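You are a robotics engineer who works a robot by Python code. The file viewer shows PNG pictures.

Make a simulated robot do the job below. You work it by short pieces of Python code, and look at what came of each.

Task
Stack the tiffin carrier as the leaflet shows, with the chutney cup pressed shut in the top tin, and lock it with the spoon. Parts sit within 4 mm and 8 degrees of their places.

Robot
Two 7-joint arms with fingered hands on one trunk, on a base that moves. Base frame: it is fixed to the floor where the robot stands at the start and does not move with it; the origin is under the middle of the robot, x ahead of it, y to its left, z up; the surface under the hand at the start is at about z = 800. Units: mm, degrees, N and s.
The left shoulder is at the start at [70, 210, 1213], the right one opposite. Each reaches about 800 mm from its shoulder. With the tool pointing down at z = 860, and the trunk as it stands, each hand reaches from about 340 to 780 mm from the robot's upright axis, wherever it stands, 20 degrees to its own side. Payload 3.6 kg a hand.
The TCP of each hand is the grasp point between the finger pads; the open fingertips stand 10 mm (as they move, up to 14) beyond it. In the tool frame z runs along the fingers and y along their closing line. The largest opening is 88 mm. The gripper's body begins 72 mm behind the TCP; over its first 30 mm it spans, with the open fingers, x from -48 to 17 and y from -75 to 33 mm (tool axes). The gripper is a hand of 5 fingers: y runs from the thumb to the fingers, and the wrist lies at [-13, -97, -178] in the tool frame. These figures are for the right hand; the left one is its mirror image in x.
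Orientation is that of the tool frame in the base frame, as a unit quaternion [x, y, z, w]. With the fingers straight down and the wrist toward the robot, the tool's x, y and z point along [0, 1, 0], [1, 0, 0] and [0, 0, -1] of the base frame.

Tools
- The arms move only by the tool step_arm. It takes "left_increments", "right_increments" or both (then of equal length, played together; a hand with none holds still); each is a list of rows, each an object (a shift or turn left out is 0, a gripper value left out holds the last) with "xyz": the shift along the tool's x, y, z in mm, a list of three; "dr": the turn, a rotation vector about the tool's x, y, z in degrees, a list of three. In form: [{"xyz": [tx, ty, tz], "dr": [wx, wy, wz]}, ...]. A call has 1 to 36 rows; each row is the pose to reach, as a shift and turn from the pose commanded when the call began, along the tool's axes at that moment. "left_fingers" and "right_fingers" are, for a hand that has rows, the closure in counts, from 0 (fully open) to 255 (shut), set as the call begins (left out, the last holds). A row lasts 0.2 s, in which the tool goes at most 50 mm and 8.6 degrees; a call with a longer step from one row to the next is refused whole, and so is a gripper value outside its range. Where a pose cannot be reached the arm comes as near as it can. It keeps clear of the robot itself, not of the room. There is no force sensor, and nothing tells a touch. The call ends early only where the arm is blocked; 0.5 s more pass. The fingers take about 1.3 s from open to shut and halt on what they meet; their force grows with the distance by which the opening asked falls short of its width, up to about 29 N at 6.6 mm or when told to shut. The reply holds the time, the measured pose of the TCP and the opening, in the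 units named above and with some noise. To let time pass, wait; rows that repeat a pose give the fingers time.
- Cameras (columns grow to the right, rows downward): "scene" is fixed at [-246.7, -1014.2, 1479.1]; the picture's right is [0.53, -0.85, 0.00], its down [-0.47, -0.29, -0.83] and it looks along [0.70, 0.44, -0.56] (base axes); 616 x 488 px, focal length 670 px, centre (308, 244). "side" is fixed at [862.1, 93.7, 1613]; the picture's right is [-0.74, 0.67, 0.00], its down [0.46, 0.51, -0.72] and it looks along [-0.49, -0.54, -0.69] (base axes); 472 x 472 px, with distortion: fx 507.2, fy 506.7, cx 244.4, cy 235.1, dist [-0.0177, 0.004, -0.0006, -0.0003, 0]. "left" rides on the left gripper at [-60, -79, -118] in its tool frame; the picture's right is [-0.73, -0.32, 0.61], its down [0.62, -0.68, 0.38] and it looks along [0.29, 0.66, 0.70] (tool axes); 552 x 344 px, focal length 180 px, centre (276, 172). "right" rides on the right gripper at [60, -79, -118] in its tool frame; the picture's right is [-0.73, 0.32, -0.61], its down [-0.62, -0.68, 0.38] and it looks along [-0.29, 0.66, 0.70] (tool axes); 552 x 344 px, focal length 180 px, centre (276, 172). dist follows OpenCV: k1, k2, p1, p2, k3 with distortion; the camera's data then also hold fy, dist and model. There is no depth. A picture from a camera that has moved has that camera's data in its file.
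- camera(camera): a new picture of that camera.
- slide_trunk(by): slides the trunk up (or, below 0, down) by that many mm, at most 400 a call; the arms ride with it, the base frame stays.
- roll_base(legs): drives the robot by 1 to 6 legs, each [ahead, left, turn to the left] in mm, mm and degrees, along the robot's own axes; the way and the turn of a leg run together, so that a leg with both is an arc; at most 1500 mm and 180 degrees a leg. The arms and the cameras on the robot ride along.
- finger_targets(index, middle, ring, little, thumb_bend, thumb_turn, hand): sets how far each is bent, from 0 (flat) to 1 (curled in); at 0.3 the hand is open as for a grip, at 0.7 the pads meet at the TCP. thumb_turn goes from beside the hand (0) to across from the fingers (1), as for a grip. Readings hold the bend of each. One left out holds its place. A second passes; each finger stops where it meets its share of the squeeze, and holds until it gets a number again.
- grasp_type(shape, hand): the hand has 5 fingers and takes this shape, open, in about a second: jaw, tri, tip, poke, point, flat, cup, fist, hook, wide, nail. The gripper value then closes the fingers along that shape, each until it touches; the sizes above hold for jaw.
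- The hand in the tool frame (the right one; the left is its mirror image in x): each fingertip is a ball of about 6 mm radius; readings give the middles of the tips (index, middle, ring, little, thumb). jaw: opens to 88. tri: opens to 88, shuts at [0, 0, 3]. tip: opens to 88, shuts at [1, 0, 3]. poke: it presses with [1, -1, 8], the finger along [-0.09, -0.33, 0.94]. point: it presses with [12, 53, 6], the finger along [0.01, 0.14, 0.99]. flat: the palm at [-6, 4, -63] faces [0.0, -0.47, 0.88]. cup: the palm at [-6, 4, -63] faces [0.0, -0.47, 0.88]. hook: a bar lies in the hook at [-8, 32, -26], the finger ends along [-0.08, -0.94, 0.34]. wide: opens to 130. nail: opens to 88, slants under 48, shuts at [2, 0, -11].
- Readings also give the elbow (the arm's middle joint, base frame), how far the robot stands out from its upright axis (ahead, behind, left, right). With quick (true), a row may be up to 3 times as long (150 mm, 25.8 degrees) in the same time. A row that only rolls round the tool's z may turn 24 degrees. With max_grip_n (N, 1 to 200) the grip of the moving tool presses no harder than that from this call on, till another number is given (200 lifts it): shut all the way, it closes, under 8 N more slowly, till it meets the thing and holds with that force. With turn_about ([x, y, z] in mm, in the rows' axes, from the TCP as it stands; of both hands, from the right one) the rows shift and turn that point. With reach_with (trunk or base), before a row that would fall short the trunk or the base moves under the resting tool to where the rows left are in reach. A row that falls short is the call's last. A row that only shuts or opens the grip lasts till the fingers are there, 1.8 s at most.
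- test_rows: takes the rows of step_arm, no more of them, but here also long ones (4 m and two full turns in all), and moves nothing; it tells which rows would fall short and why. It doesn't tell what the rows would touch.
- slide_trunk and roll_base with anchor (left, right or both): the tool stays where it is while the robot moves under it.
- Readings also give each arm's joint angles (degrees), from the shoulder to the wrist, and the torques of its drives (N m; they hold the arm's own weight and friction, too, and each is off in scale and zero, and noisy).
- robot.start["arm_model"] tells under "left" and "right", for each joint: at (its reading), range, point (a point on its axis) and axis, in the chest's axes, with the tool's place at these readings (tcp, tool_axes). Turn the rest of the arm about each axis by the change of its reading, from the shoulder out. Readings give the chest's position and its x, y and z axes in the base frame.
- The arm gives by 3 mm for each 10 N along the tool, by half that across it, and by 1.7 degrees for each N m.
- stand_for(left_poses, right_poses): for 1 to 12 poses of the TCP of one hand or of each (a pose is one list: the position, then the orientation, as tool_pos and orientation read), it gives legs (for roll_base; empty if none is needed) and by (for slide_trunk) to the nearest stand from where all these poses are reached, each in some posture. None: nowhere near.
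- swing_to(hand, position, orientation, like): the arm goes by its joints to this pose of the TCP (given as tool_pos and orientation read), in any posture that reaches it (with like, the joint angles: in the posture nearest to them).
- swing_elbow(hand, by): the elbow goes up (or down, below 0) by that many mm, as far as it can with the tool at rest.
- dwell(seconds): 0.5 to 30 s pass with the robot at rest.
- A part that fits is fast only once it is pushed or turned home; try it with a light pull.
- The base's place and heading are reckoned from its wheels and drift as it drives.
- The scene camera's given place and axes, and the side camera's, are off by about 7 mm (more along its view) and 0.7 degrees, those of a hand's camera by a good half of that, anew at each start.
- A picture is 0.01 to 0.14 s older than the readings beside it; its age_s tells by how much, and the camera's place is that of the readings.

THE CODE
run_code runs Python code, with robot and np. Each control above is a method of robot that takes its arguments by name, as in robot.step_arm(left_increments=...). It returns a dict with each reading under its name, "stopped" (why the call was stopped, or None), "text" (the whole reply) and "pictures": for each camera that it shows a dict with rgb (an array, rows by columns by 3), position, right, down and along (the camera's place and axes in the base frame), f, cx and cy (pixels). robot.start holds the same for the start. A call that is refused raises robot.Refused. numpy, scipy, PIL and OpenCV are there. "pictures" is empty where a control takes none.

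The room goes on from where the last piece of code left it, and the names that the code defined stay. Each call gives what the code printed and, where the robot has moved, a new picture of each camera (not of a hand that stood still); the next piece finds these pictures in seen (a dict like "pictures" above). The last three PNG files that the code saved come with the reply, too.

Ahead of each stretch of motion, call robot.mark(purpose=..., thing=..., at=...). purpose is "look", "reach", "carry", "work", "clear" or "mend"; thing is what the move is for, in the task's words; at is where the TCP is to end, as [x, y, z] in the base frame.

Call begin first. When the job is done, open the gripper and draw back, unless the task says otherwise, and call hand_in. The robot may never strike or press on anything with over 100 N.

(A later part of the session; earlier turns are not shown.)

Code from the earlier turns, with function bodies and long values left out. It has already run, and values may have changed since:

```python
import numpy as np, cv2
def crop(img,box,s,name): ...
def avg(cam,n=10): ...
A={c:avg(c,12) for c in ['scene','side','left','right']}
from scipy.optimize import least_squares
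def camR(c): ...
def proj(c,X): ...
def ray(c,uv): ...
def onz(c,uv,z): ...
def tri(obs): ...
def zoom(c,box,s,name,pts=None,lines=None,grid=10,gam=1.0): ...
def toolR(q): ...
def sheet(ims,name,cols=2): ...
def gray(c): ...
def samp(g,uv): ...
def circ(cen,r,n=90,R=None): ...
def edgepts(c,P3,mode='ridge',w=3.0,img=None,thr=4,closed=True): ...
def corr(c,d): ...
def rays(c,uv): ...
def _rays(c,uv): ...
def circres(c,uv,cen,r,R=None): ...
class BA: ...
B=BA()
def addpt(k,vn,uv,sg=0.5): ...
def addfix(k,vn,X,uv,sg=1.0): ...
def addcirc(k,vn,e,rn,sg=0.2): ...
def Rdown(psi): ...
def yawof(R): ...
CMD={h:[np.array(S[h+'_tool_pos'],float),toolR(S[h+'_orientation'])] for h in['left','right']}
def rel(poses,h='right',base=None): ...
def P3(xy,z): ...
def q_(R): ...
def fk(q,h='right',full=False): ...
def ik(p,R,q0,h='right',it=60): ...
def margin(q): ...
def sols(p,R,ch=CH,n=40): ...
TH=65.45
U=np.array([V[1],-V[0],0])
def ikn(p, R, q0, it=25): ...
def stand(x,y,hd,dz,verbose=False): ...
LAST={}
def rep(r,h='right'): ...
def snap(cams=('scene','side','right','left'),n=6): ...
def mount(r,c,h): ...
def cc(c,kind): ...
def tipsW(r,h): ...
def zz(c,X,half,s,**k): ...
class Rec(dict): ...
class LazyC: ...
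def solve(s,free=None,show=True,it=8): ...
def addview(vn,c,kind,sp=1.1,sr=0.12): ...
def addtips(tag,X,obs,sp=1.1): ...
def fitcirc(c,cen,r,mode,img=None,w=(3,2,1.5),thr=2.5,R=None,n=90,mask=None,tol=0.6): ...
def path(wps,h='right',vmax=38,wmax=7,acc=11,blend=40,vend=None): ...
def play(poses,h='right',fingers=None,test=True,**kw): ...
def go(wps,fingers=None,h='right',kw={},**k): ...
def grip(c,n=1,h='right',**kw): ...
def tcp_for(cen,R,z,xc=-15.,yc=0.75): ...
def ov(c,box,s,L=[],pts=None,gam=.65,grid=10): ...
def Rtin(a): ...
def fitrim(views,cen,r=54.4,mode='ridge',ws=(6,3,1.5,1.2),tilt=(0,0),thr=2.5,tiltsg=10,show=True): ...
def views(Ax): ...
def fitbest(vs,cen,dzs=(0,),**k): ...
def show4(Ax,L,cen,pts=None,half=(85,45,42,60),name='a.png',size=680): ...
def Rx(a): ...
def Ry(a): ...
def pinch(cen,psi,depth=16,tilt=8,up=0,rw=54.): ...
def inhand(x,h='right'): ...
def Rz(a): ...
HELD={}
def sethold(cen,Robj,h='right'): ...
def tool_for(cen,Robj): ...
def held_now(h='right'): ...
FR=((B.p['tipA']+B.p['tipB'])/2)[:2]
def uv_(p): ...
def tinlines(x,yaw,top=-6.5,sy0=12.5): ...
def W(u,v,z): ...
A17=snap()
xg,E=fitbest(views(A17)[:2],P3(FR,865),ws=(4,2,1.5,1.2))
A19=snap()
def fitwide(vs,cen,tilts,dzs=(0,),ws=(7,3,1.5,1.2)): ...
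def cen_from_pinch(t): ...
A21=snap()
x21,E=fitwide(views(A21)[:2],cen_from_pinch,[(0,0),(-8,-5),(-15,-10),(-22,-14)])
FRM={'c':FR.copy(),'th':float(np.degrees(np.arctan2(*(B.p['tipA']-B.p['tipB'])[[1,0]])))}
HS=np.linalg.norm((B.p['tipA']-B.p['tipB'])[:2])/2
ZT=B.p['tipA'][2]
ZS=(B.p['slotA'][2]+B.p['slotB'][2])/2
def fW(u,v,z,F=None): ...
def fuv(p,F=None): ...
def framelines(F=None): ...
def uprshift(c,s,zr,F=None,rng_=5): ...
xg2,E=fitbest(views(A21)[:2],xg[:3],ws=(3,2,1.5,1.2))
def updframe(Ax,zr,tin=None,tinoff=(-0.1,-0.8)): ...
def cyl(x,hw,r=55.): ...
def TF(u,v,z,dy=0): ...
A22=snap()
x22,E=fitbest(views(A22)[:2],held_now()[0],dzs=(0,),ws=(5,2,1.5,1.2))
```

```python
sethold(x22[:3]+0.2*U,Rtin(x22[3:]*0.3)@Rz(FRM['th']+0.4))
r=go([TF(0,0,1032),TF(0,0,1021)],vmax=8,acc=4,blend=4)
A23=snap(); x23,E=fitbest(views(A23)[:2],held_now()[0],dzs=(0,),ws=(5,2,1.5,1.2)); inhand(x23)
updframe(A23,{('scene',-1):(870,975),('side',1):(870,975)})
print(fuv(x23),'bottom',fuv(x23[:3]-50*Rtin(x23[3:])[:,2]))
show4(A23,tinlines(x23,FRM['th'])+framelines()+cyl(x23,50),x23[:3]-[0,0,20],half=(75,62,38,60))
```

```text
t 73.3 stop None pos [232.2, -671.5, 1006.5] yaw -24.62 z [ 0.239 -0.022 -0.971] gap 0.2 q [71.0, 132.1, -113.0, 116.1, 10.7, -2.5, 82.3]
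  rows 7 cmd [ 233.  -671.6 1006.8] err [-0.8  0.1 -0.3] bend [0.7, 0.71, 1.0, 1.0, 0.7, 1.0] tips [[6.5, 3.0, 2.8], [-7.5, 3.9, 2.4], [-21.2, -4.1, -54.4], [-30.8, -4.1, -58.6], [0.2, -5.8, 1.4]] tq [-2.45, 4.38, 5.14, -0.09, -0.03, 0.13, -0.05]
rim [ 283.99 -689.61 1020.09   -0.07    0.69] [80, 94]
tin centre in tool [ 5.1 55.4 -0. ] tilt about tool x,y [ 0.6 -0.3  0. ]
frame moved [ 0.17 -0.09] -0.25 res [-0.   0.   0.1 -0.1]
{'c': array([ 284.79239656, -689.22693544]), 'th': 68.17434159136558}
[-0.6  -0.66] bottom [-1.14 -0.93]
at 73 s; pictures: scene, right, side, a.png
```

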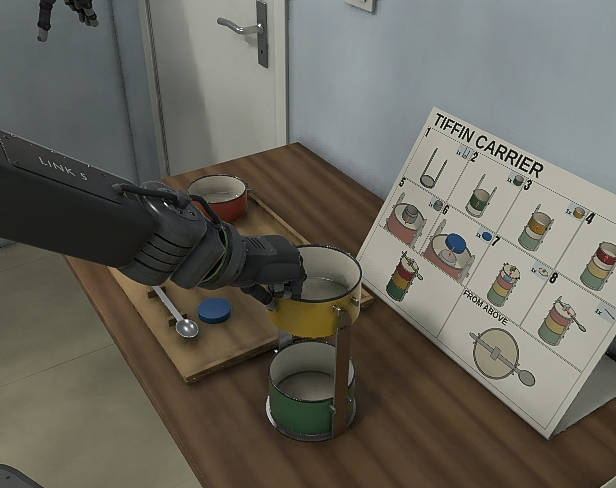

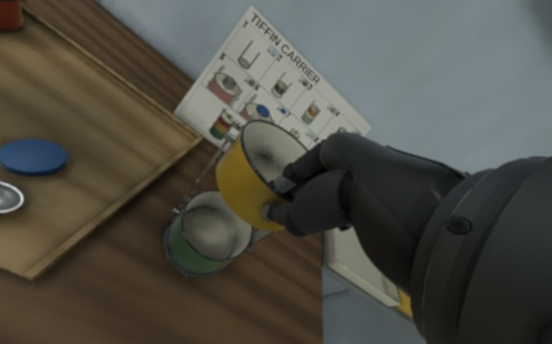

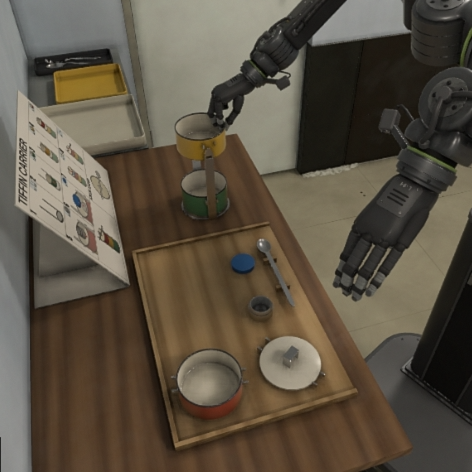

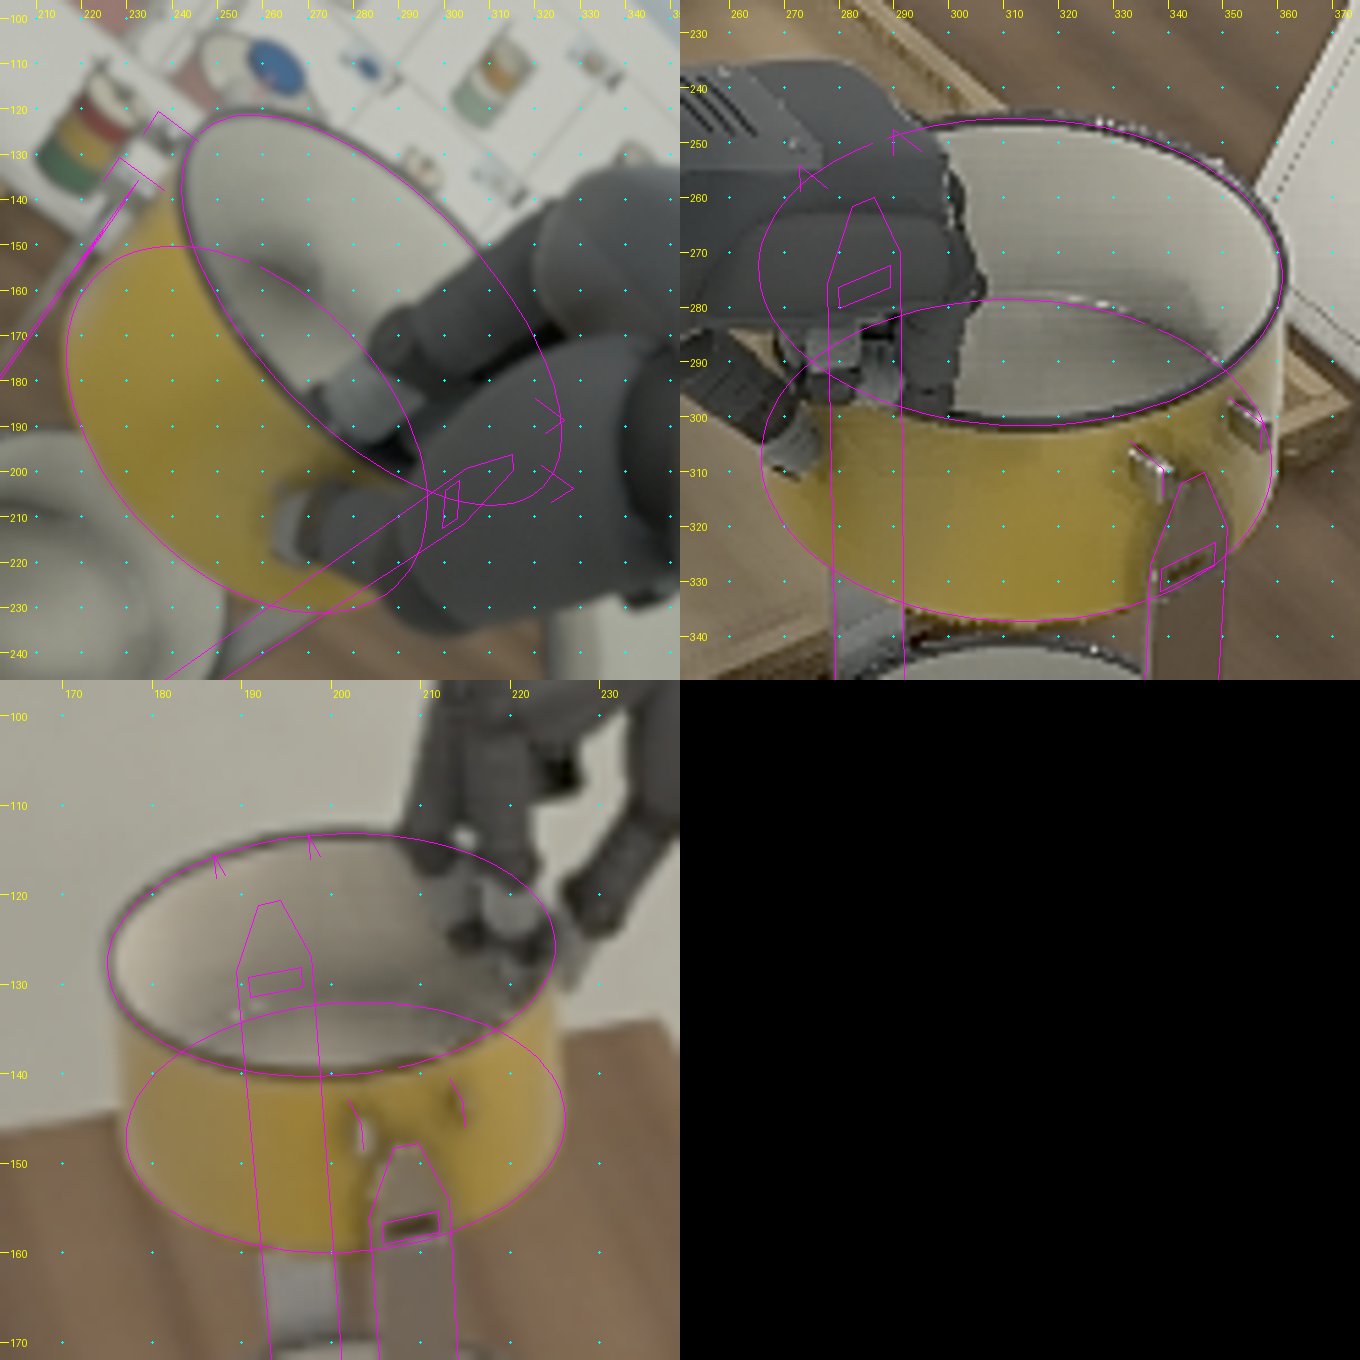

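```python
sethold(x23[:3]+0.2*U,Rz(FRM['th']+0.2))
r=go([TF(0,0,985)+(9,),TF(0.3,0,928)+(14,),TF(0.3,0,915.3)+(4,)],acc=4,blend=4)
A24=snap(); x24,E=fitbest(views(A24)[:2],held_now()[0],dzs=(0,4),ws=(5,2,1.5,1.2)); inhand(x24)
updframe(A24,{('scene',-1):(870,975),('side',1):(870,975)})
print(fuv(x24),'bottom',fuv(x24[:3]-50*Rtin(x24[3:])[:,2]))
show4(A24,tinlines(x24,FRM['th'])+framelines(),x24[:3]-[0,0,30],half=(85,70,42,60))
```

```text
t 76.4 stop None pos [233.4, -670.3, 904.0] yaw -24.71 z [ 0.241 -0.026 -0.97 ] gap 0.2 q [99.1, 129.9, -138.8, 103.8, 3.3, -2.8, 75.3]
  rows 14 cmd [ 234.  -671.1  902.1] err [-0.6  0.8  1.9] bend [0.7, 0.71, 1.0, 1.0, 0.7, 1.0] tips [[6.5, 3.0, 2.8], [-6.7, 4.1, 2.3], [-21.2, -4.1, -54.4], [-30.8, -4.1, -58.6], [0.2, -5.8, 1.4]] tq [-3.27, -1.29, 3.2, 0.76, -0.04, 0.19, -0.1]
rim [ 284.26 -689.25  917.56   -0.1    -0.02] [62, 65]
tin centre in tool [ 5.1 55.4 -2.4] tilt about tool x,y [-0.1 -0.1  0. ]
frame moved [-0.28  0.16] 0.56 res [ 0.  -0.1 -0.2  0.3]
{'c': array([ 284.58813276, -688.97586614]), 'th': 68.73440601274444}
[-0.21 -0.38] bottom [-0.16 -0.45]
at 76 s; pictures: scene, right, side, a.png
```

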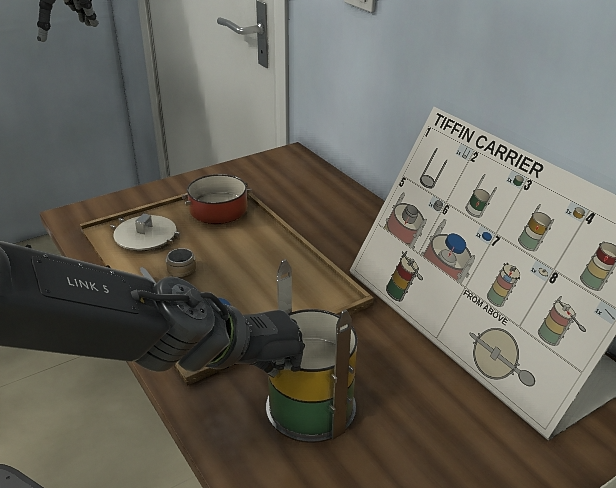

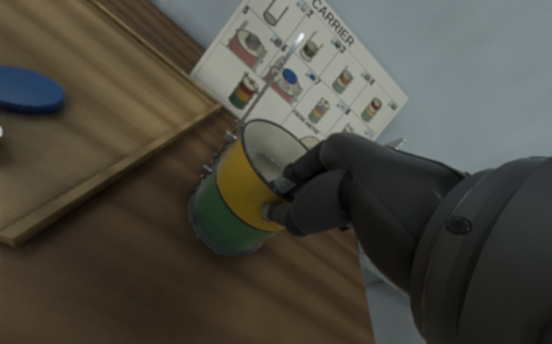

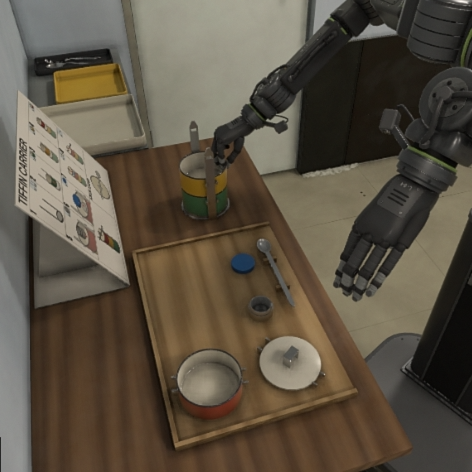

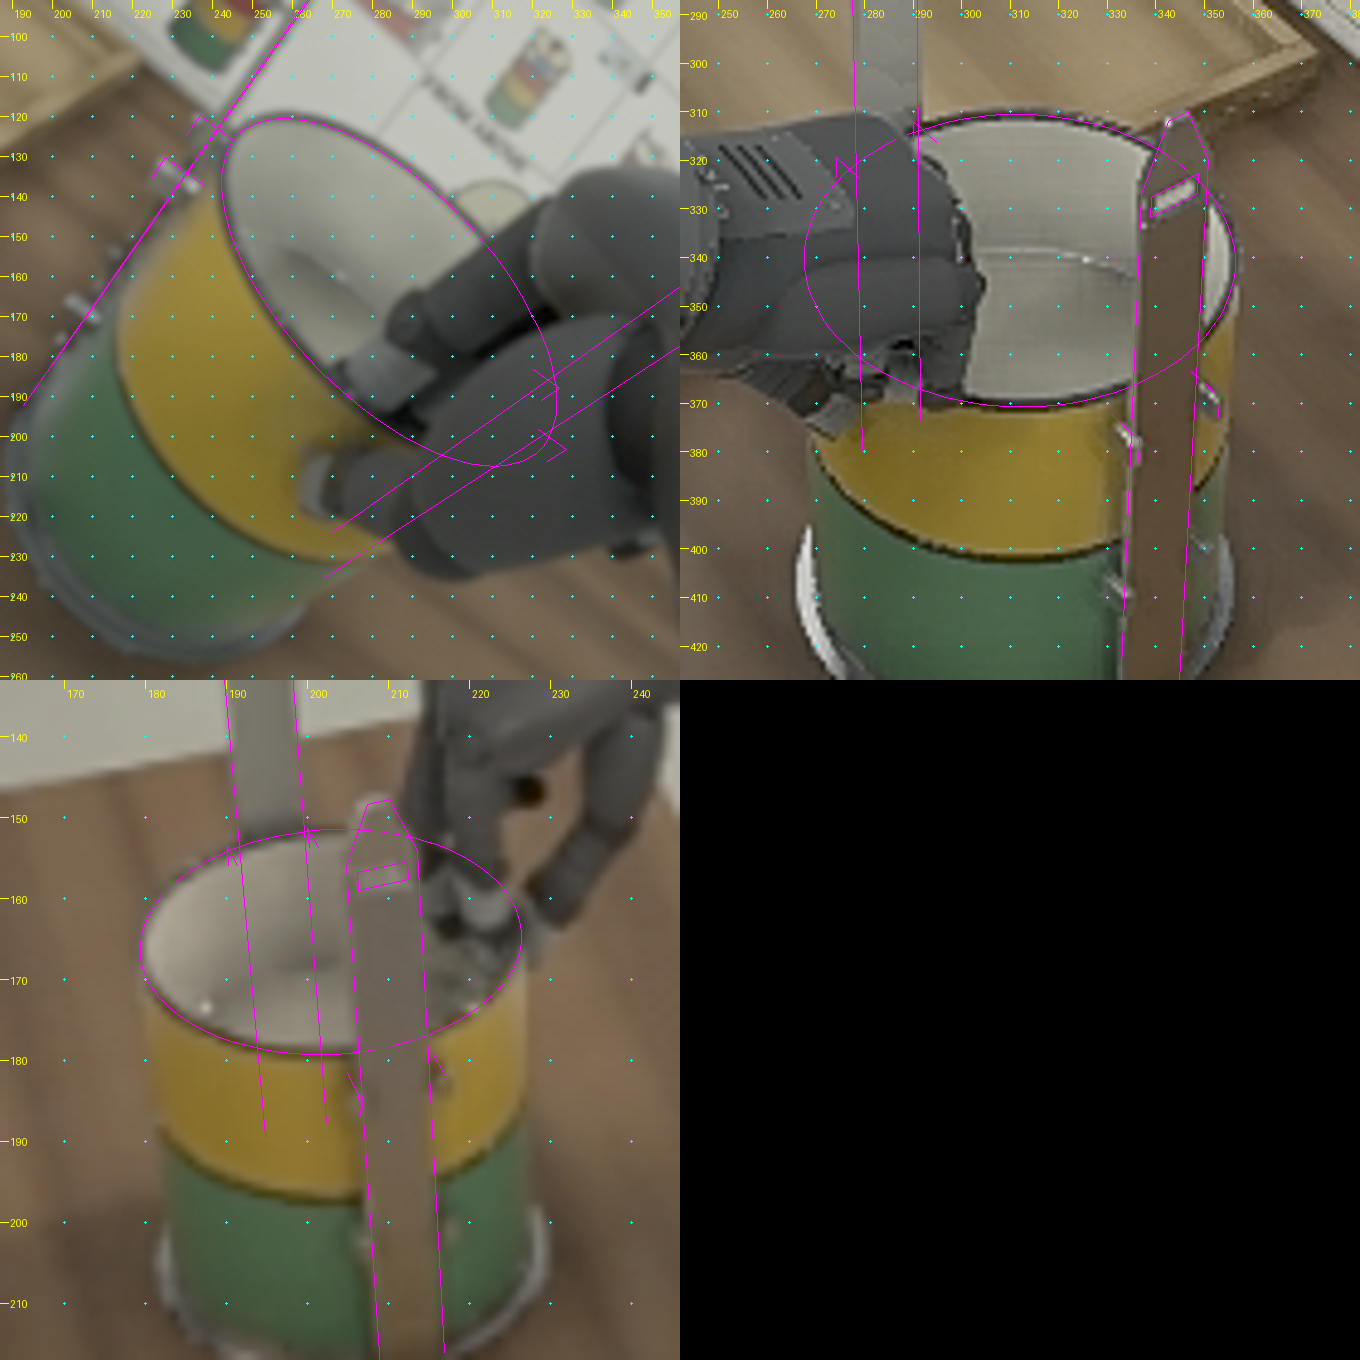

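```python
PSR=55.0
pr,Rr=pinch(B.p['red'],PSR,depth=15.5,tilt=17)
p0,R0=CMD['right']
wps=[(p0+[0,0,48]-4*U,R0),(fW(-68,70,962),Rdown(-15)@Rx(-15)),(fW(-30,190,945),Rdown(12)@Rx(-16)),(pr+[0,0,52]-6*Rdown(PSR)[:,1],Rr),(pr+[0,0,24],Rr),(pr,Rr,9)]
ps=path(wps,vmax=36,acc=10,blend=40)
print(len(ps),[np.r_[fuv(p),p[2]].round().tolist() for p,R in ps])
print(robot.test_rows(right_increments=rel(ps+[(pr+[0,0,100],Rr),tool_for([400,-520,1060],Rz(95)),TF(-26,0,1060),TF(0,0,1020),TF(0,0,962)]))['text'])
robot.mark(purpose='clear',thing='yellow tin',at=(p0+[0,0,48]).round(1).tolist())
r=play([(p0+[0,0,1.5],R0)]*3,fingers=178,test=False)
robot.mark(purpose='reach',thing='red tin',at=pr.round(1).tolist())
r=go(wps,vmax=36,acc=10,blend=40)
A25=snap(); xy,E=fitbest(views(A25)[:2],x24[:3],ws=(4,2,1.5,1.2))
updframe(A25,{('scene',-1):(870,975),('side',1):(870,975),('scene',1):(925,975),('side',-1):(925,975)},xy); print(fuv(xy))
x25,E=fitbest(views(A25),B.p['red'],ws=(3,1.5,1.2)); inhand(x25)
show4(A25,tinlines(x25,PSR+90),x25[:3],tipsW(LAST,'right'))
```

```text
21 [[-54.0, -2.0, 907.0], [-55.0, -2.0, 922.0], [-58.0, 4.0, 945.0], [-63.0, 34.0, 956.0], [-65.0, 70.0, 960.0], [-57.0, 103.0, 957.0], [-48.0, 134.0, 953.0], [-38.0, 165.0, 948.0], [-23.0, 197.0, 943.0], [-5.0, 227.0, 937.0], [15.0, 257.0, 931.0], [34.0, 286.0, 925.0], [54.0, 315.0, 919.0], [74.0, 344.0, 913.0], [93.0, 374.0, 907.0], [113.0, 403.0, 901.0], [131.0, 430.0, 893.0], [134.0, 438.0, 871.0], [134.0, 439.0, 856.0], [134.0, 439.0, 847.0], [134.0, 439.0, 842.0]]
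right hand would fall short: row 14, 15, 16, 17, 18, 19, 20, 21, 22, 23, 24, 25 (row 14: joint 3, 7 at its end (1 is at the shoulder); short by 35.0 mm and 6.0 degrees; another posture of the arm reaches the last pose; with reach_with the robot looks for a place from which the rows are in reach)
right fingertips at the last pose, as now bent (base frame): [[240.0, -666.0, 947.0], [235.0, -679.0, 946.0], [208.0, -688.0, 999.0], [203.0, -697.0, 1003.0], [229.0, -669.0, 945.0]]
t 77.5 stop None pos [232.4, -671.6, 903.0] yaw -24.79 z [ 0.242 -0.023 -0.97 ] gap 23.0 q [99.2, 129.9, -139.0, 103.6, 3.3, -2.7, 75.3]
  rows 3 cmd [ 234.  -671.1  903.6] err [-1.6 -0.5 -0.6] bend [0.59, 0.59, 0.98, 1.0, 0.6, 1.0] tips [[6.4, 18.3, 2.9], [-7.7, 17.4, 3.0], [-21.1, -4.4, -51.4], [-31.5, -5.3, -56.3], [0.1, -19.2, 1.9]] tq [-3.08, -2.23, 4.8, 1.0, 0.04, 0.24, -0.03]
right hand would fall short: row 14, 15, 16, 17, 18, 19, 20, 21 (row 14: joint 3, 7 at its end (1 is at the shoulder); short by 35.0 mm and 6.0 degrees; another posture of the arm reaches the last pose; with reach_with the robot looks for a place from which the rows are in reach)
right fingertips at the last pose, as now bent (base frame): [[574.0, -310.0, 845.0], [585.0, -318.0, 845.0], [575.0, -357.0, 890.0], [582.0, -365.0, 894.0], [559.0, -343.0, 835.0]]
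Traceback (most recent call last):
  File "code57", line 12, in <module>
    r=go(wps,vmax=36,acc=10,blend=40)
  File "code23", line 35, in go
    def go(wps,fingers=None,h='right',kw={},**k): return play(path(wps,h,**k),h,fingers,**kw)
                                                         ~~~~^^^^^^^^^^^^^^^^^^^^^^^^^^^^^^^^
  File "code23", line 28, in play
    if not t.startswith('every row'): print(t); raise RuntimeError('not in reach')
                                                ^^^^^^^^^^^^^^^^^^^^^^^^^^^^^^^^^^
RuntimeError: not in reach
at 78 s; pictures: scene, right, side
```

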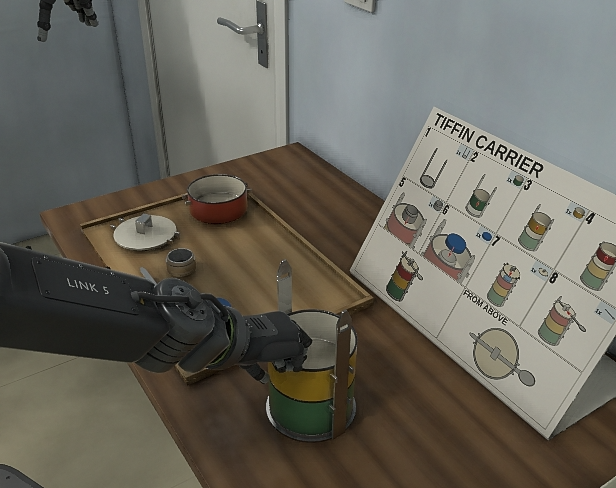

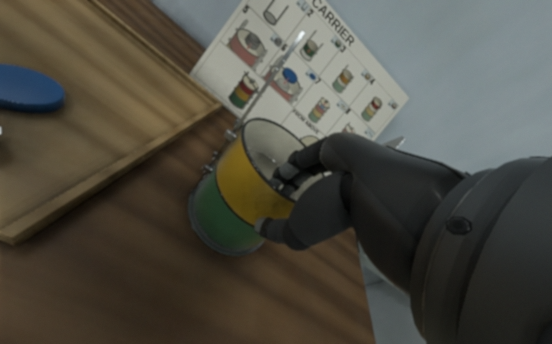

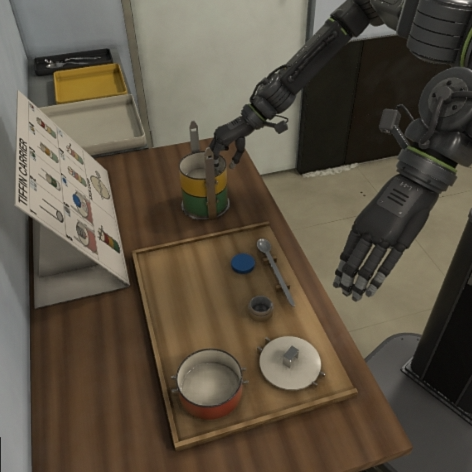

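```python
p0,R0=CMD['right']
def tst(ps):
    t=robot.test_rows(right_increments=rel(ps))['text'].split('\n')[0]; return t[:170]
pre=pr+[0,0,52]-6*Rdown(PSR)[:,1]
after=[(pr+[0,0,100],Rr),tool_for([400,-520,1060],Rz(95)),TF(-26,0,1060),TF(0,0,1020),TF(0,0,962)]
VAR={}
for nm,(y1,t1,z1,y2,t2,z2) in {'a':(-5,5,970,25,3,960),'b':(5,12,970,40,12,960),'c':(-22,14,962,-5,14,950),'d':(0,0,990,30,0,990),'e':(-10,14,1000,20,15,1000)}.items():
    w=[(p0+[0,0,48]-4*U,R0),(fW(-68,70,z1),Rdown(y1)@Rx(-t1)),(fW(-30,190,z2),Rdown(y2)@Rx(-t2)),(pre,Rr),(pr+[0,0,24],Rr),(pr,Rr,9)]
    VAR[nm]=w; ps=path(w,vmax=36,acc=10,blend=40); print(nm,len(ps),tst(ps),'|',tst(ps+after))
CHN=np.array(LAST['chest position'])
for q in sols(pr,Rr,CHN,30)[::2]: print(q.round(),(fk(q,full=True)[3][3]+CHN).round())
```

```text
a 23 every row is in reach | every row is in reach
b 25 every row is in reach | every row is in reach
c 21 every row is in reach | right hand would fall short: row 24, 25 (row 24: joint 2, 7 at its end (1 is at the shoulder); short by 82.0 mm and 13.0 degrees; another posture of the arm reaches the l
d 24 every row is in reach | every row is in reach
e 23 every row is in reach | every row is in reach
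[ 49.  44. -79.  58. -35.  33.  87.] [ 252. -493. 1141.]
[ 39.  42. -58.  58. -58.  39.  97.] [ 235. -483. 1112.]
[ 30.  35. -34.  58. -79.  49. 102.] [ 220. -460. 1079.]
[  25.   13.   10.   58. -119.   71.   98.] [ 220. -374. 1036.]
[ 75.  -3. 137.  58. 127.  76.  40.] [ 361. -304. 1196.]
[ 78.   1. 145.  58. 120.  72.  38.] [ 364. -319. 1207.]
[ 28.   4.  28.  58.  44. -80. -89.] [ 236. -333. 1037.]
[  69.   42. -120.   58. -164.  -31. -122.] [ 292. -484. 1191.]
[  78.   34. -147.   58. -129.  -37. -139.] [ 321. -458. 1218.]
[  79.   34. -147.   58. -129.  -37. -139.] [ 321. -458. 1218.]
at 78 s; pictures: scene, side
```

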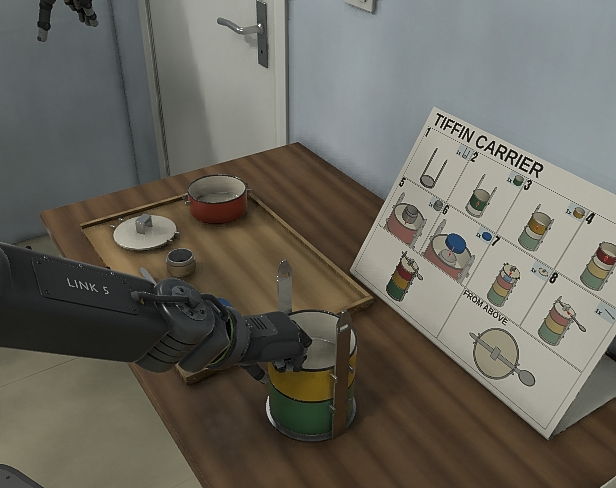

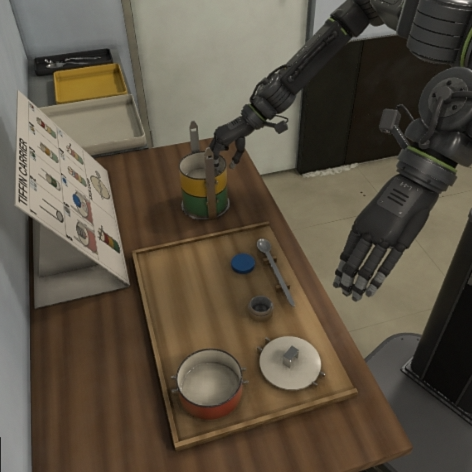

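```python
robot.mark(purpose='reach',thing='red tin',at=pr.round(1).tolist())
r=go(VAR['e'],vmax=36,acc=10,blend=40)
A25=snap(); xy,E=fitbest(views(A25)[:2],x24[:3],ws=(4,2,1.5,1.2))
updframe(A25,{('scene',-1):(870,975),('side',1):(870,975),('scene',1):(925,975),('side',-1):(925,975)},xy); print(fuv(xy))
x25,E=fitbest(views(A25),B.p['red'],ws=(3,1.5,1.2)); inhand(x25)
show4(A25,tinlines(x25,PSR+90),x25[:3],tipsW(LAST,'right'))
```

```text
t 82.8 stop None pos [568.3, -328.6, 842.3] yaw 54.9 z [ 0.165  0.24  -0.957] gap 28.0 q [35.7, 41.2, -52.2, 60.2, -63.4, 40.4, 99.6]
  rows 23 cmd [ 569.2 -328.6  842.3] err [-0.9 -0.  -0. ] bend [0.58, 0.58, 0.95, 0.96, 0.57, 1.0] tips [[6.8, 18.7, 2.9], [-6.8, 19.4, 3.1], [-21.2, -5.7, -46.9], [-30.0, -7.8, -51.5], [0.0, -19.9, 2.1]] tq [10.56, 4.73, 4.08, 3.22, 0.38, -0.17, 0.02]
rim [ 284.61 -689.32  917.18   -0.4    -0.28] [96, 81]
frame moved [0.61 0.23] -0.54 res [-0.4  0.7  0.3 -0.5  0.4 -0.6]
{'c': array([ 285.24472354, -688.98149068]), 'th': 68.18992268467632}
[-0.46 -0.55]
rim [ 600.82 -283.06  856.31    0.15   -0.36] [6, 98, 62, 42]
tin centre in tool [ 0.2 57.1  2.8] tilt about tool x,y [-0.3 -0.2  0. ]
at 83 s; pictures: scene, right, side, a.png
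```

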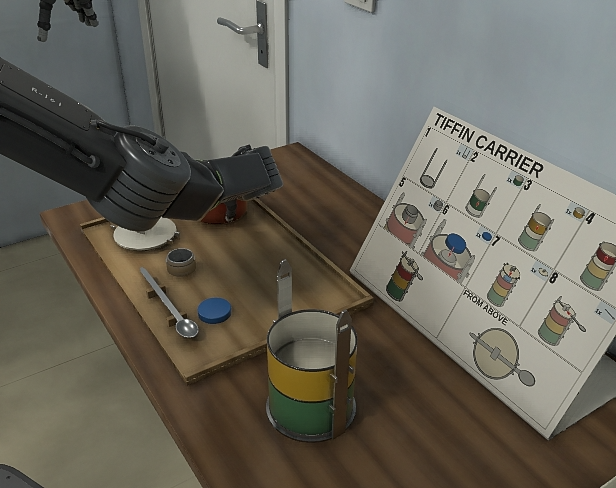

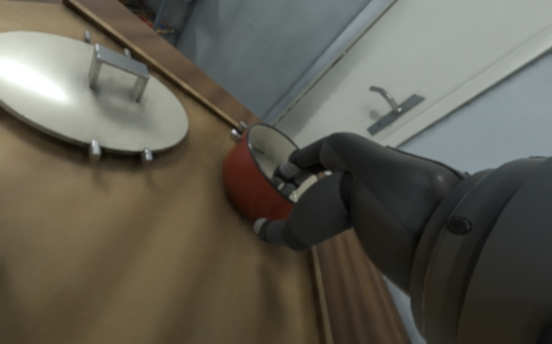

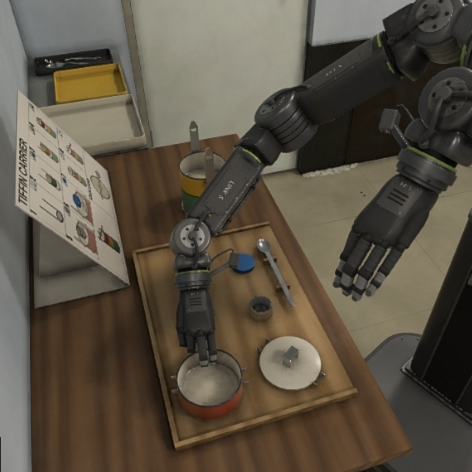

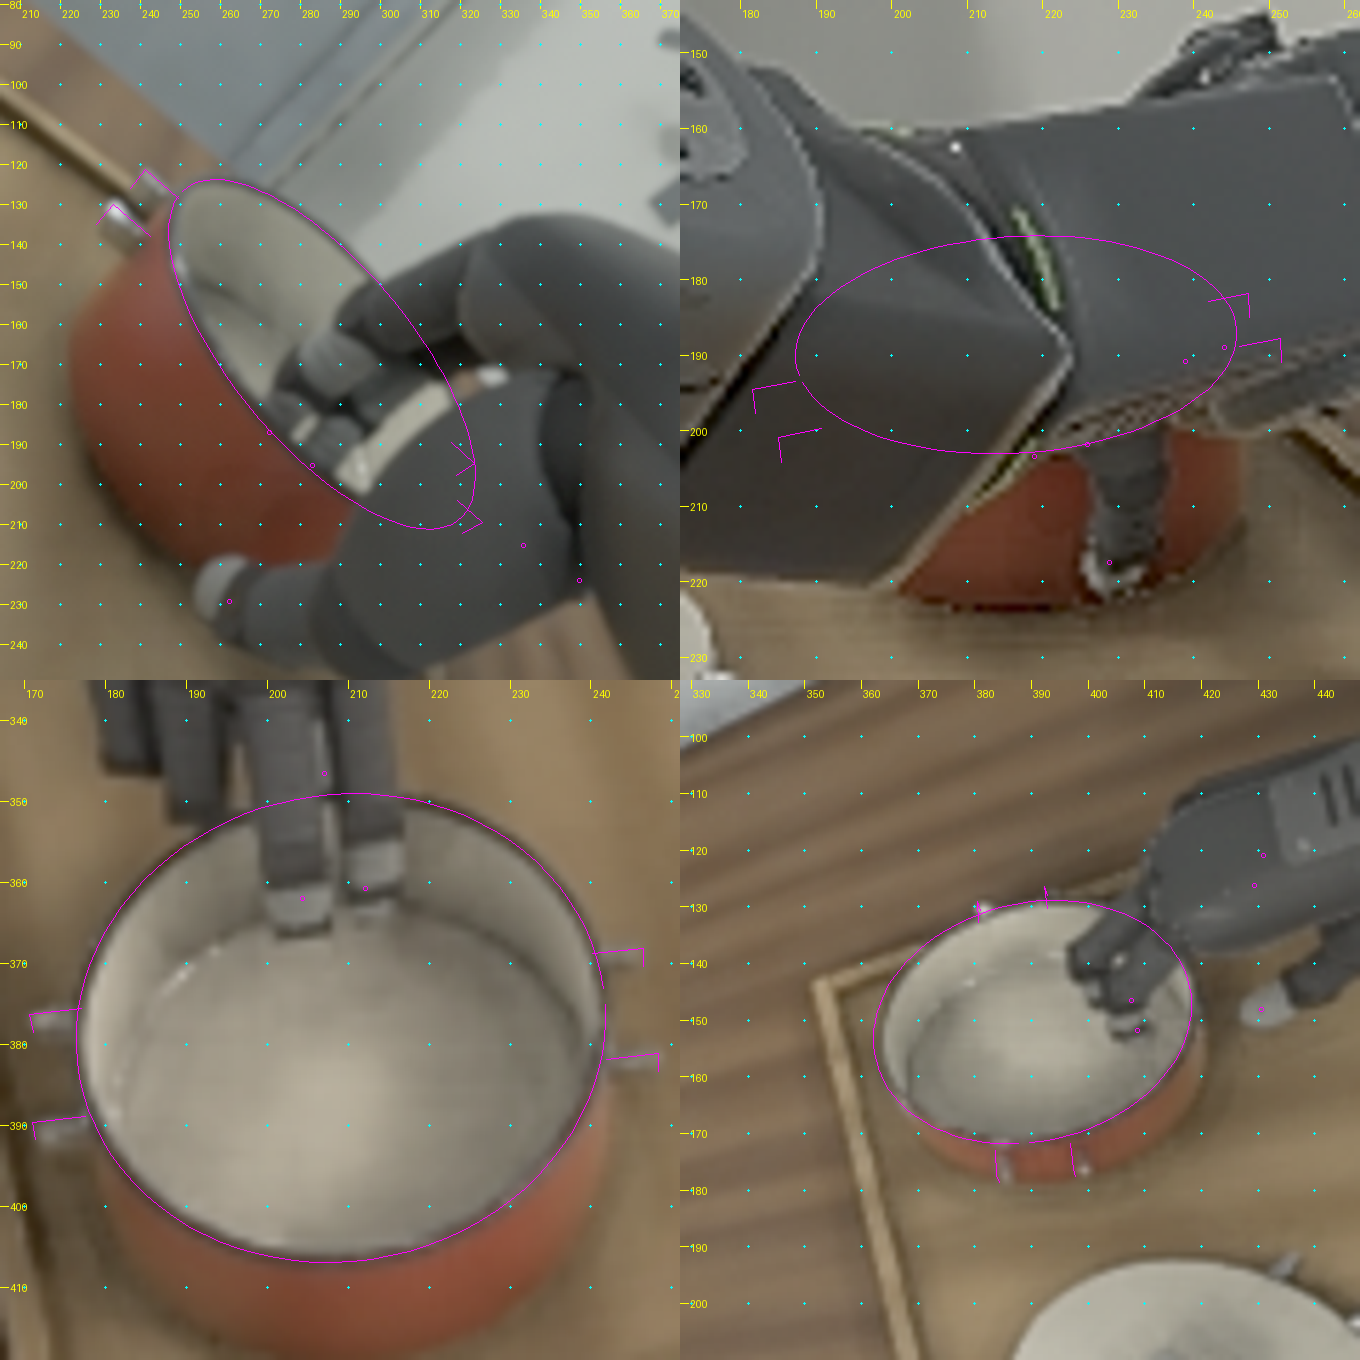

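```python
r=grip(255,1)
A26=snap(); x26,E=fitbest(views(A26)[1:],x25[:3],ws=(5,2,1.5,1.2)); inhand(x26)
show4(A26,tinlines(x26,PSR+90),x26[:3])
zoom(cc(A25['right'],'right'),(0,15,210,175),7,'b.png',gam=.8)
```

```text
t 84.7 stop None pos [568.2, -327.7, 842.2] yaw 54.66 z [ 0.163  0.239 -0.957] gap 0.0 q [35.8, 41.2, -52.3, 60.3, -63.5, 40.2, 99.8]
  rows 1 cmd [ 569.2 -328.6  842.3] err [-1.   0.9 -0.1] bend [0.7, 0.7, 0.97, 0.98, 0.7, 1.0] tips [[6.6, 4.2, 2.8], [-7.2, 5.4, 2.3], [-20.5, -5.8, -49.0], [-30.8, -7.3, -54.0], [0.3, -4.8, 1.8]] tq [10.74, 4.95, 4.6, 3.26, 0.54, -0.17, -0.02]
rim [ 596.84 -282.13  855.2     0.83    0.34] [99, 55, 69]
tin centre in tool [ 4.  55.3  3.5] tilt about tool x,y [-0.5  0.8  0. ]
at 85 s; pictures: scene, right, side, a.png, b.png
```

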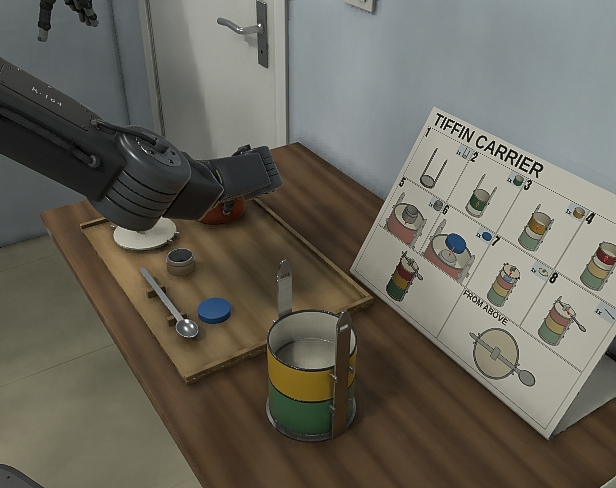

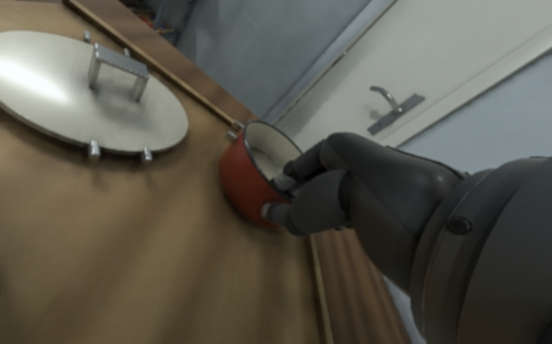

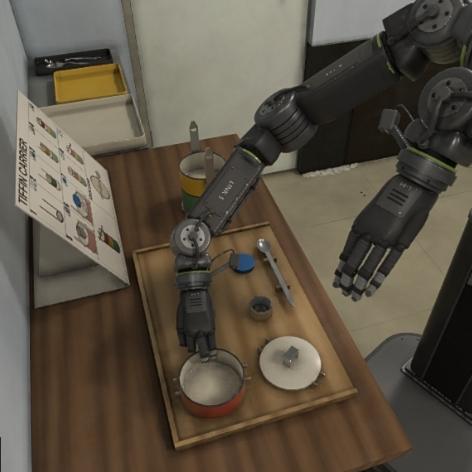

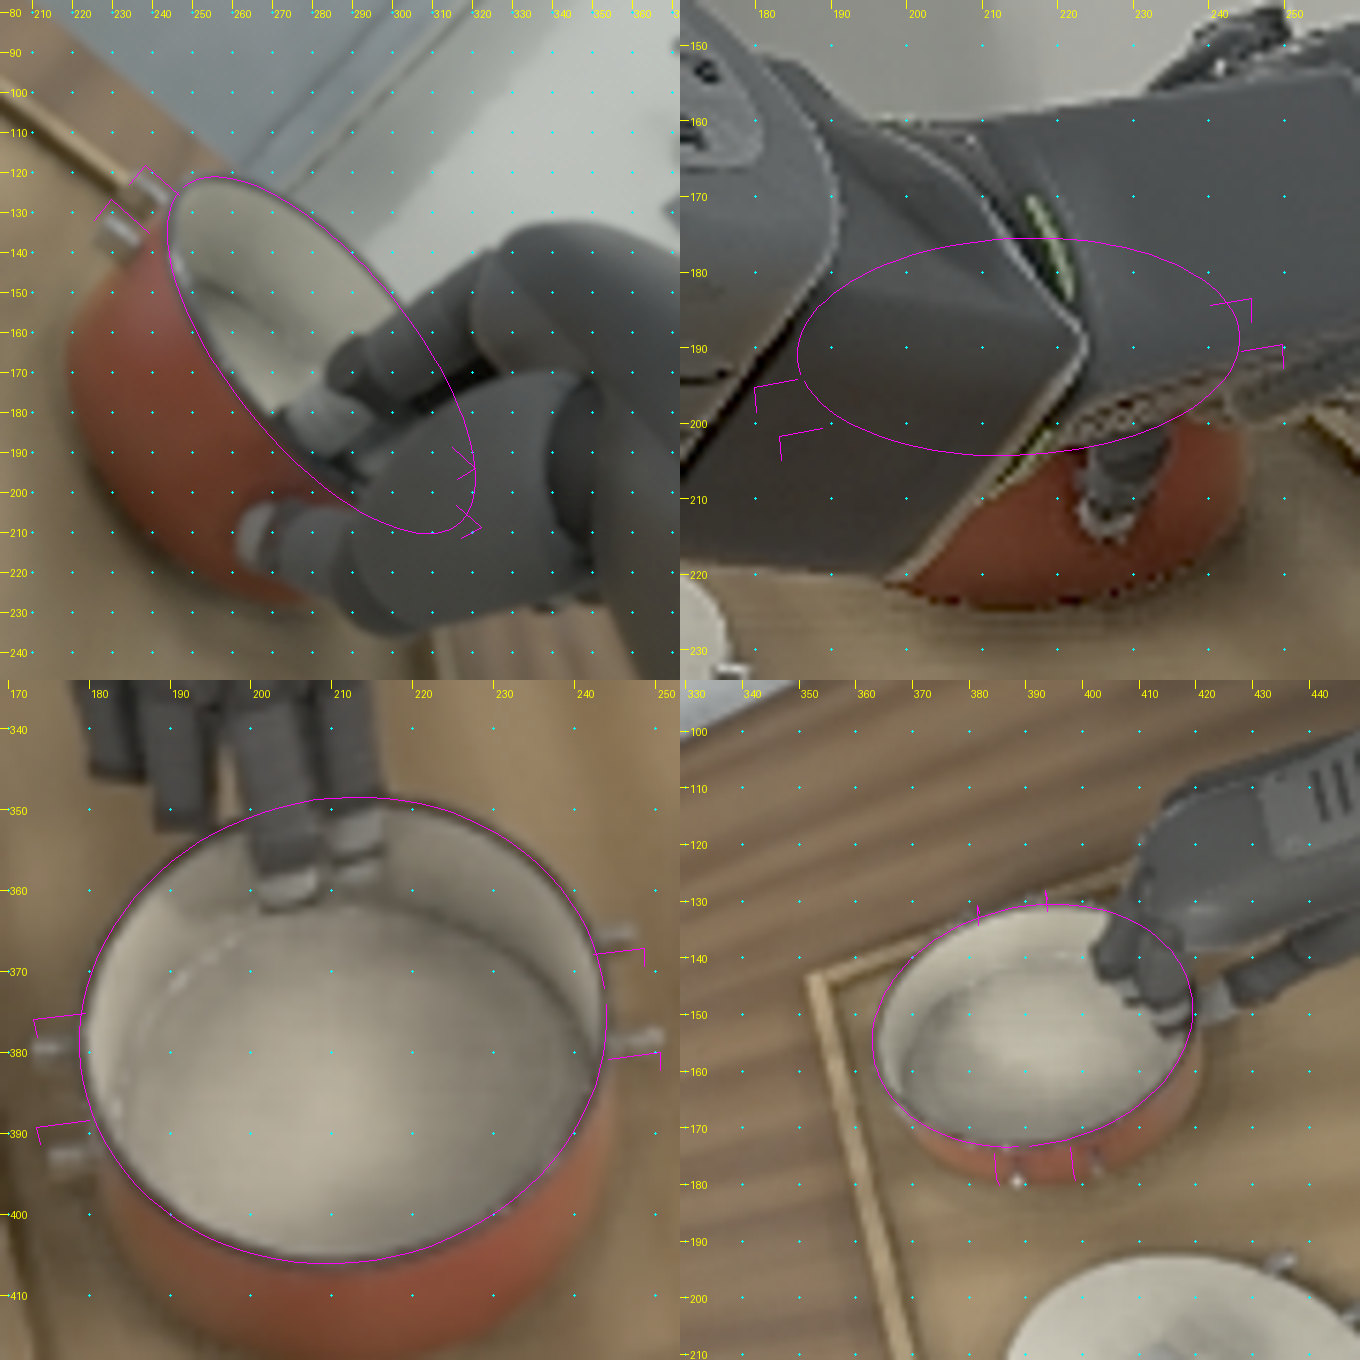

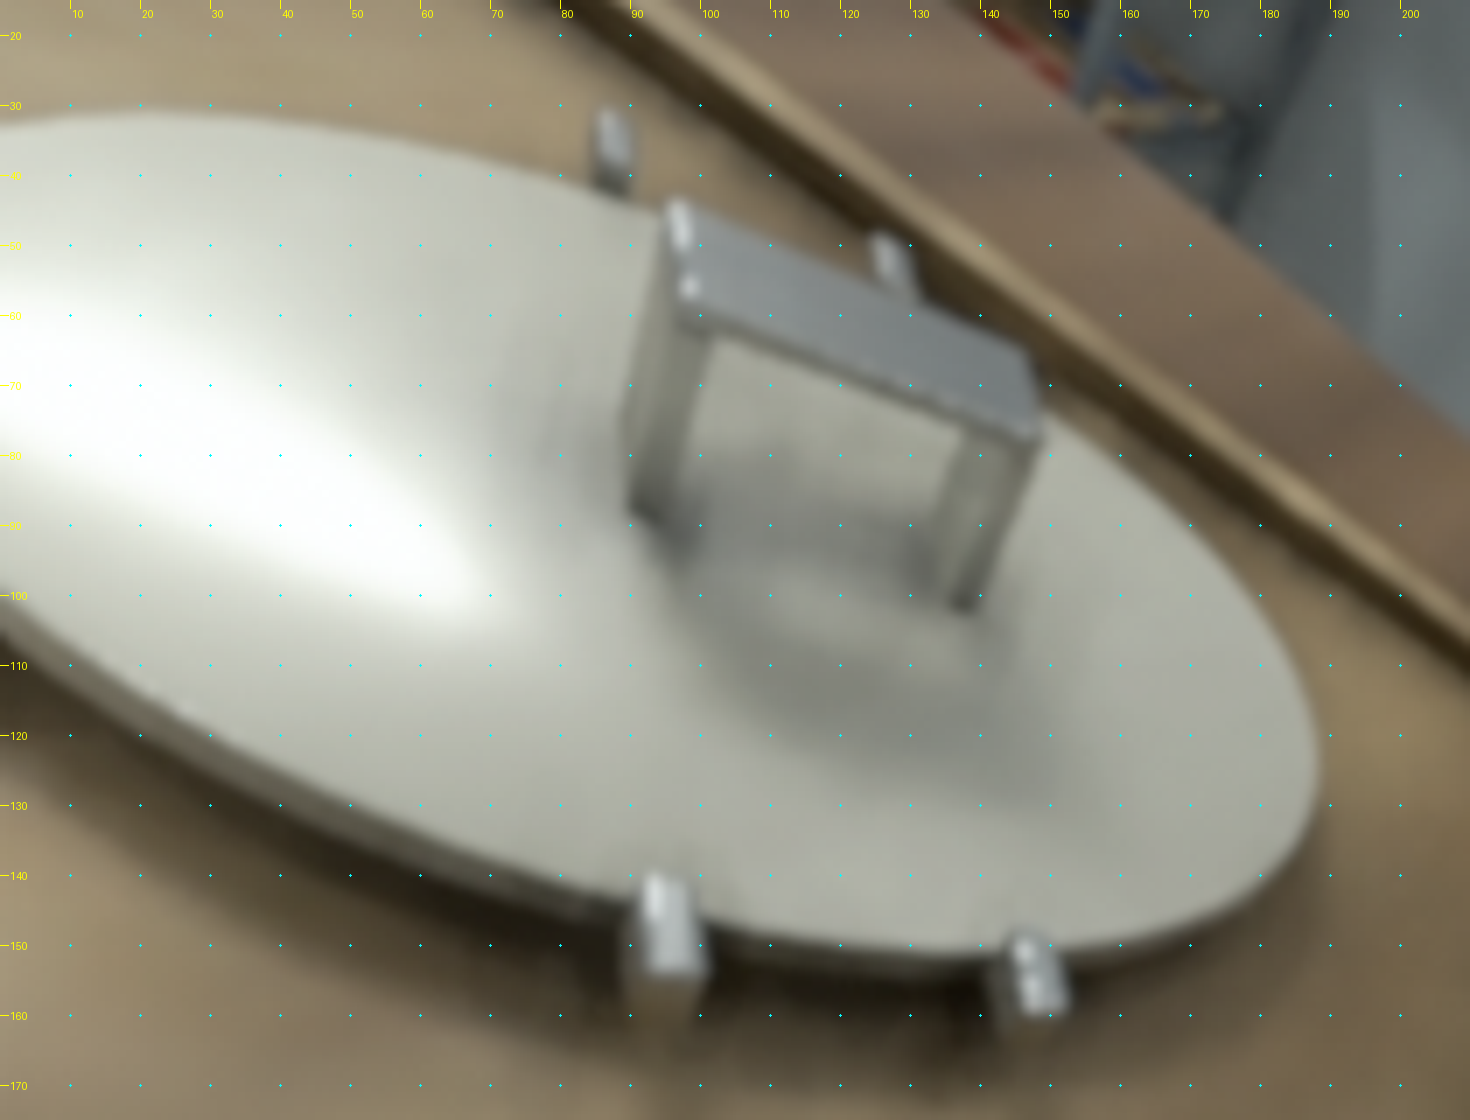

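```python
sethold(x26[:3],Rz(149.5))
robot.mark(purpose='carry',thing='red tin',at=TF(0,0,962.4)[0].round(1).tolist())
wps=[tool_for([590,-292,950],Rz(146)),tool_for([385,-530,1082],Rz(98)),TF(-38,0,1076),TF(-38,0,1035)+(12,)]
ps=path(wps,vmax=36,acc=9,blend=60)
print([np.r_[fuv(p+R@HELD['c']),(p+R@HELD['c'])[2]].round().tolist() for p,R in ps])
print(tst(ps+[TF(0,0,1020),TF(0,0,962)]))
```

```text
[[138.0, 493.0, 859.0], [138.0, 491.0, 872.0], [137.0, 489.0, 893.0], [136.0, 484.0, 922.0], [131.0, 468.0, 951.0], [122.0, 440.0, 969.0], [112.0, 410.0, 983.0], [101.0, 379.0, 997.0], [91.0, 348.0, 1011.0], [80.0, 317.0, 1025.0], [69.0, 285.0, 1039.0], [58.0, 253.0, 1053.0], [47.0, 220.0, 1066.0], [34.0, 186.0, 1075.0], [21.0, 150.0, 1080.0], [8.0, 114.0, 1080.0], [-6.0, 77.0, 1078.0], [-21.0, 41.0, 1077.0], [-33.0, 13.0, 1076.0], [-38.0, 0.0, 1062.0], [-38.0, 0.0, 1050.0], [-38.0, 0.0, 1039.0], [-38.0, 0.0, 1035.0]]
every row is in reach
at 85 s; pictures: scene, side
```

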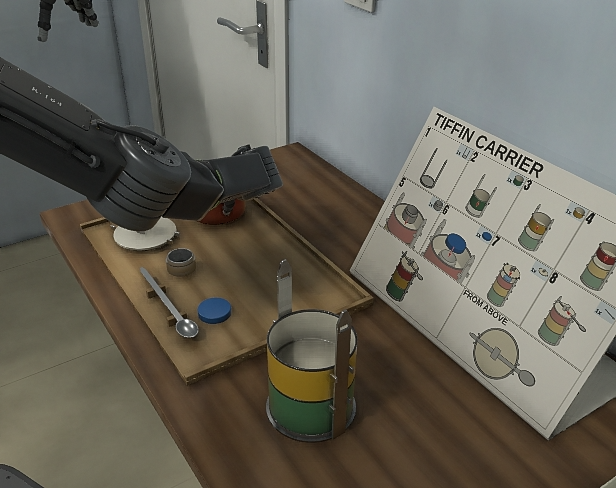

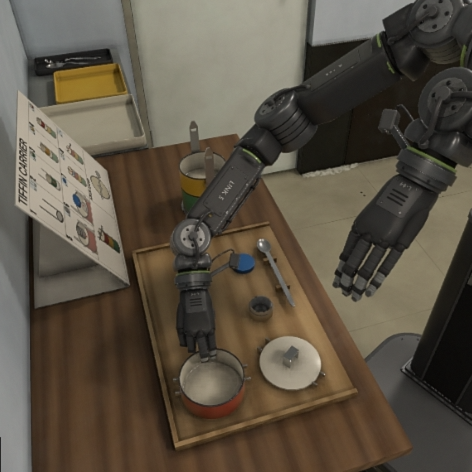

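```python
r=play(ps)
A27=snap(); x27,E=fitwide(views(A27)[:2],cen_from_pinch,[(0,0),(4,4),(-4,-4),(4,-4)],ws=(5,2,1.5,1.2)); inhand(x27); print(fuv(x27),'bottom',fuv(x27[:3]-44*Rtin(x27[3:])[:,2]))
show4(A27,tinlines(x27,FRM['th'])+framelines()+cyl(x27,43),x27[:3]-[0,0,25],half=(85,72,42,60))
```

```text
t 90.5 stop None pos [200.1, -653.9, 1023.7] yaw -26.35 z [ 0.255 -0.126 -0.959] gap 0.0 q [-41.2, 12.6, 73.7, 125.1, -115.9, 62.2, 161.3]
  rows 23 cmd [ 199.9 -654.5 1022.1] err [0.2 0.6 1.6] bend [0.7, 0.7, 1.0, 1.0, 0.7, 1.0] tips [[7.0, 2.9, 3.6], [-7.2, 5.4, 2.3], [-21.3, -4.1, -55.4], [-30.9, -4.6, -60.6], [0.3, -4.8, 1.8]] tq [-3.35, 5.53, 3.95, 4.38, 0.24, -0.92, -0.01]
rim [ 251.41 -673.99 1035.35   -1.61    1.5 ] [75, 90]
tin centre in tool [ 5.4 56.3  3.4] tilt about tool x,y [ 0.6 -2.1  0. ]
[-36.98   1.34] bottom [-37.59  -0.23]
at 91 s; pictures: scene, right, side, a.png
```

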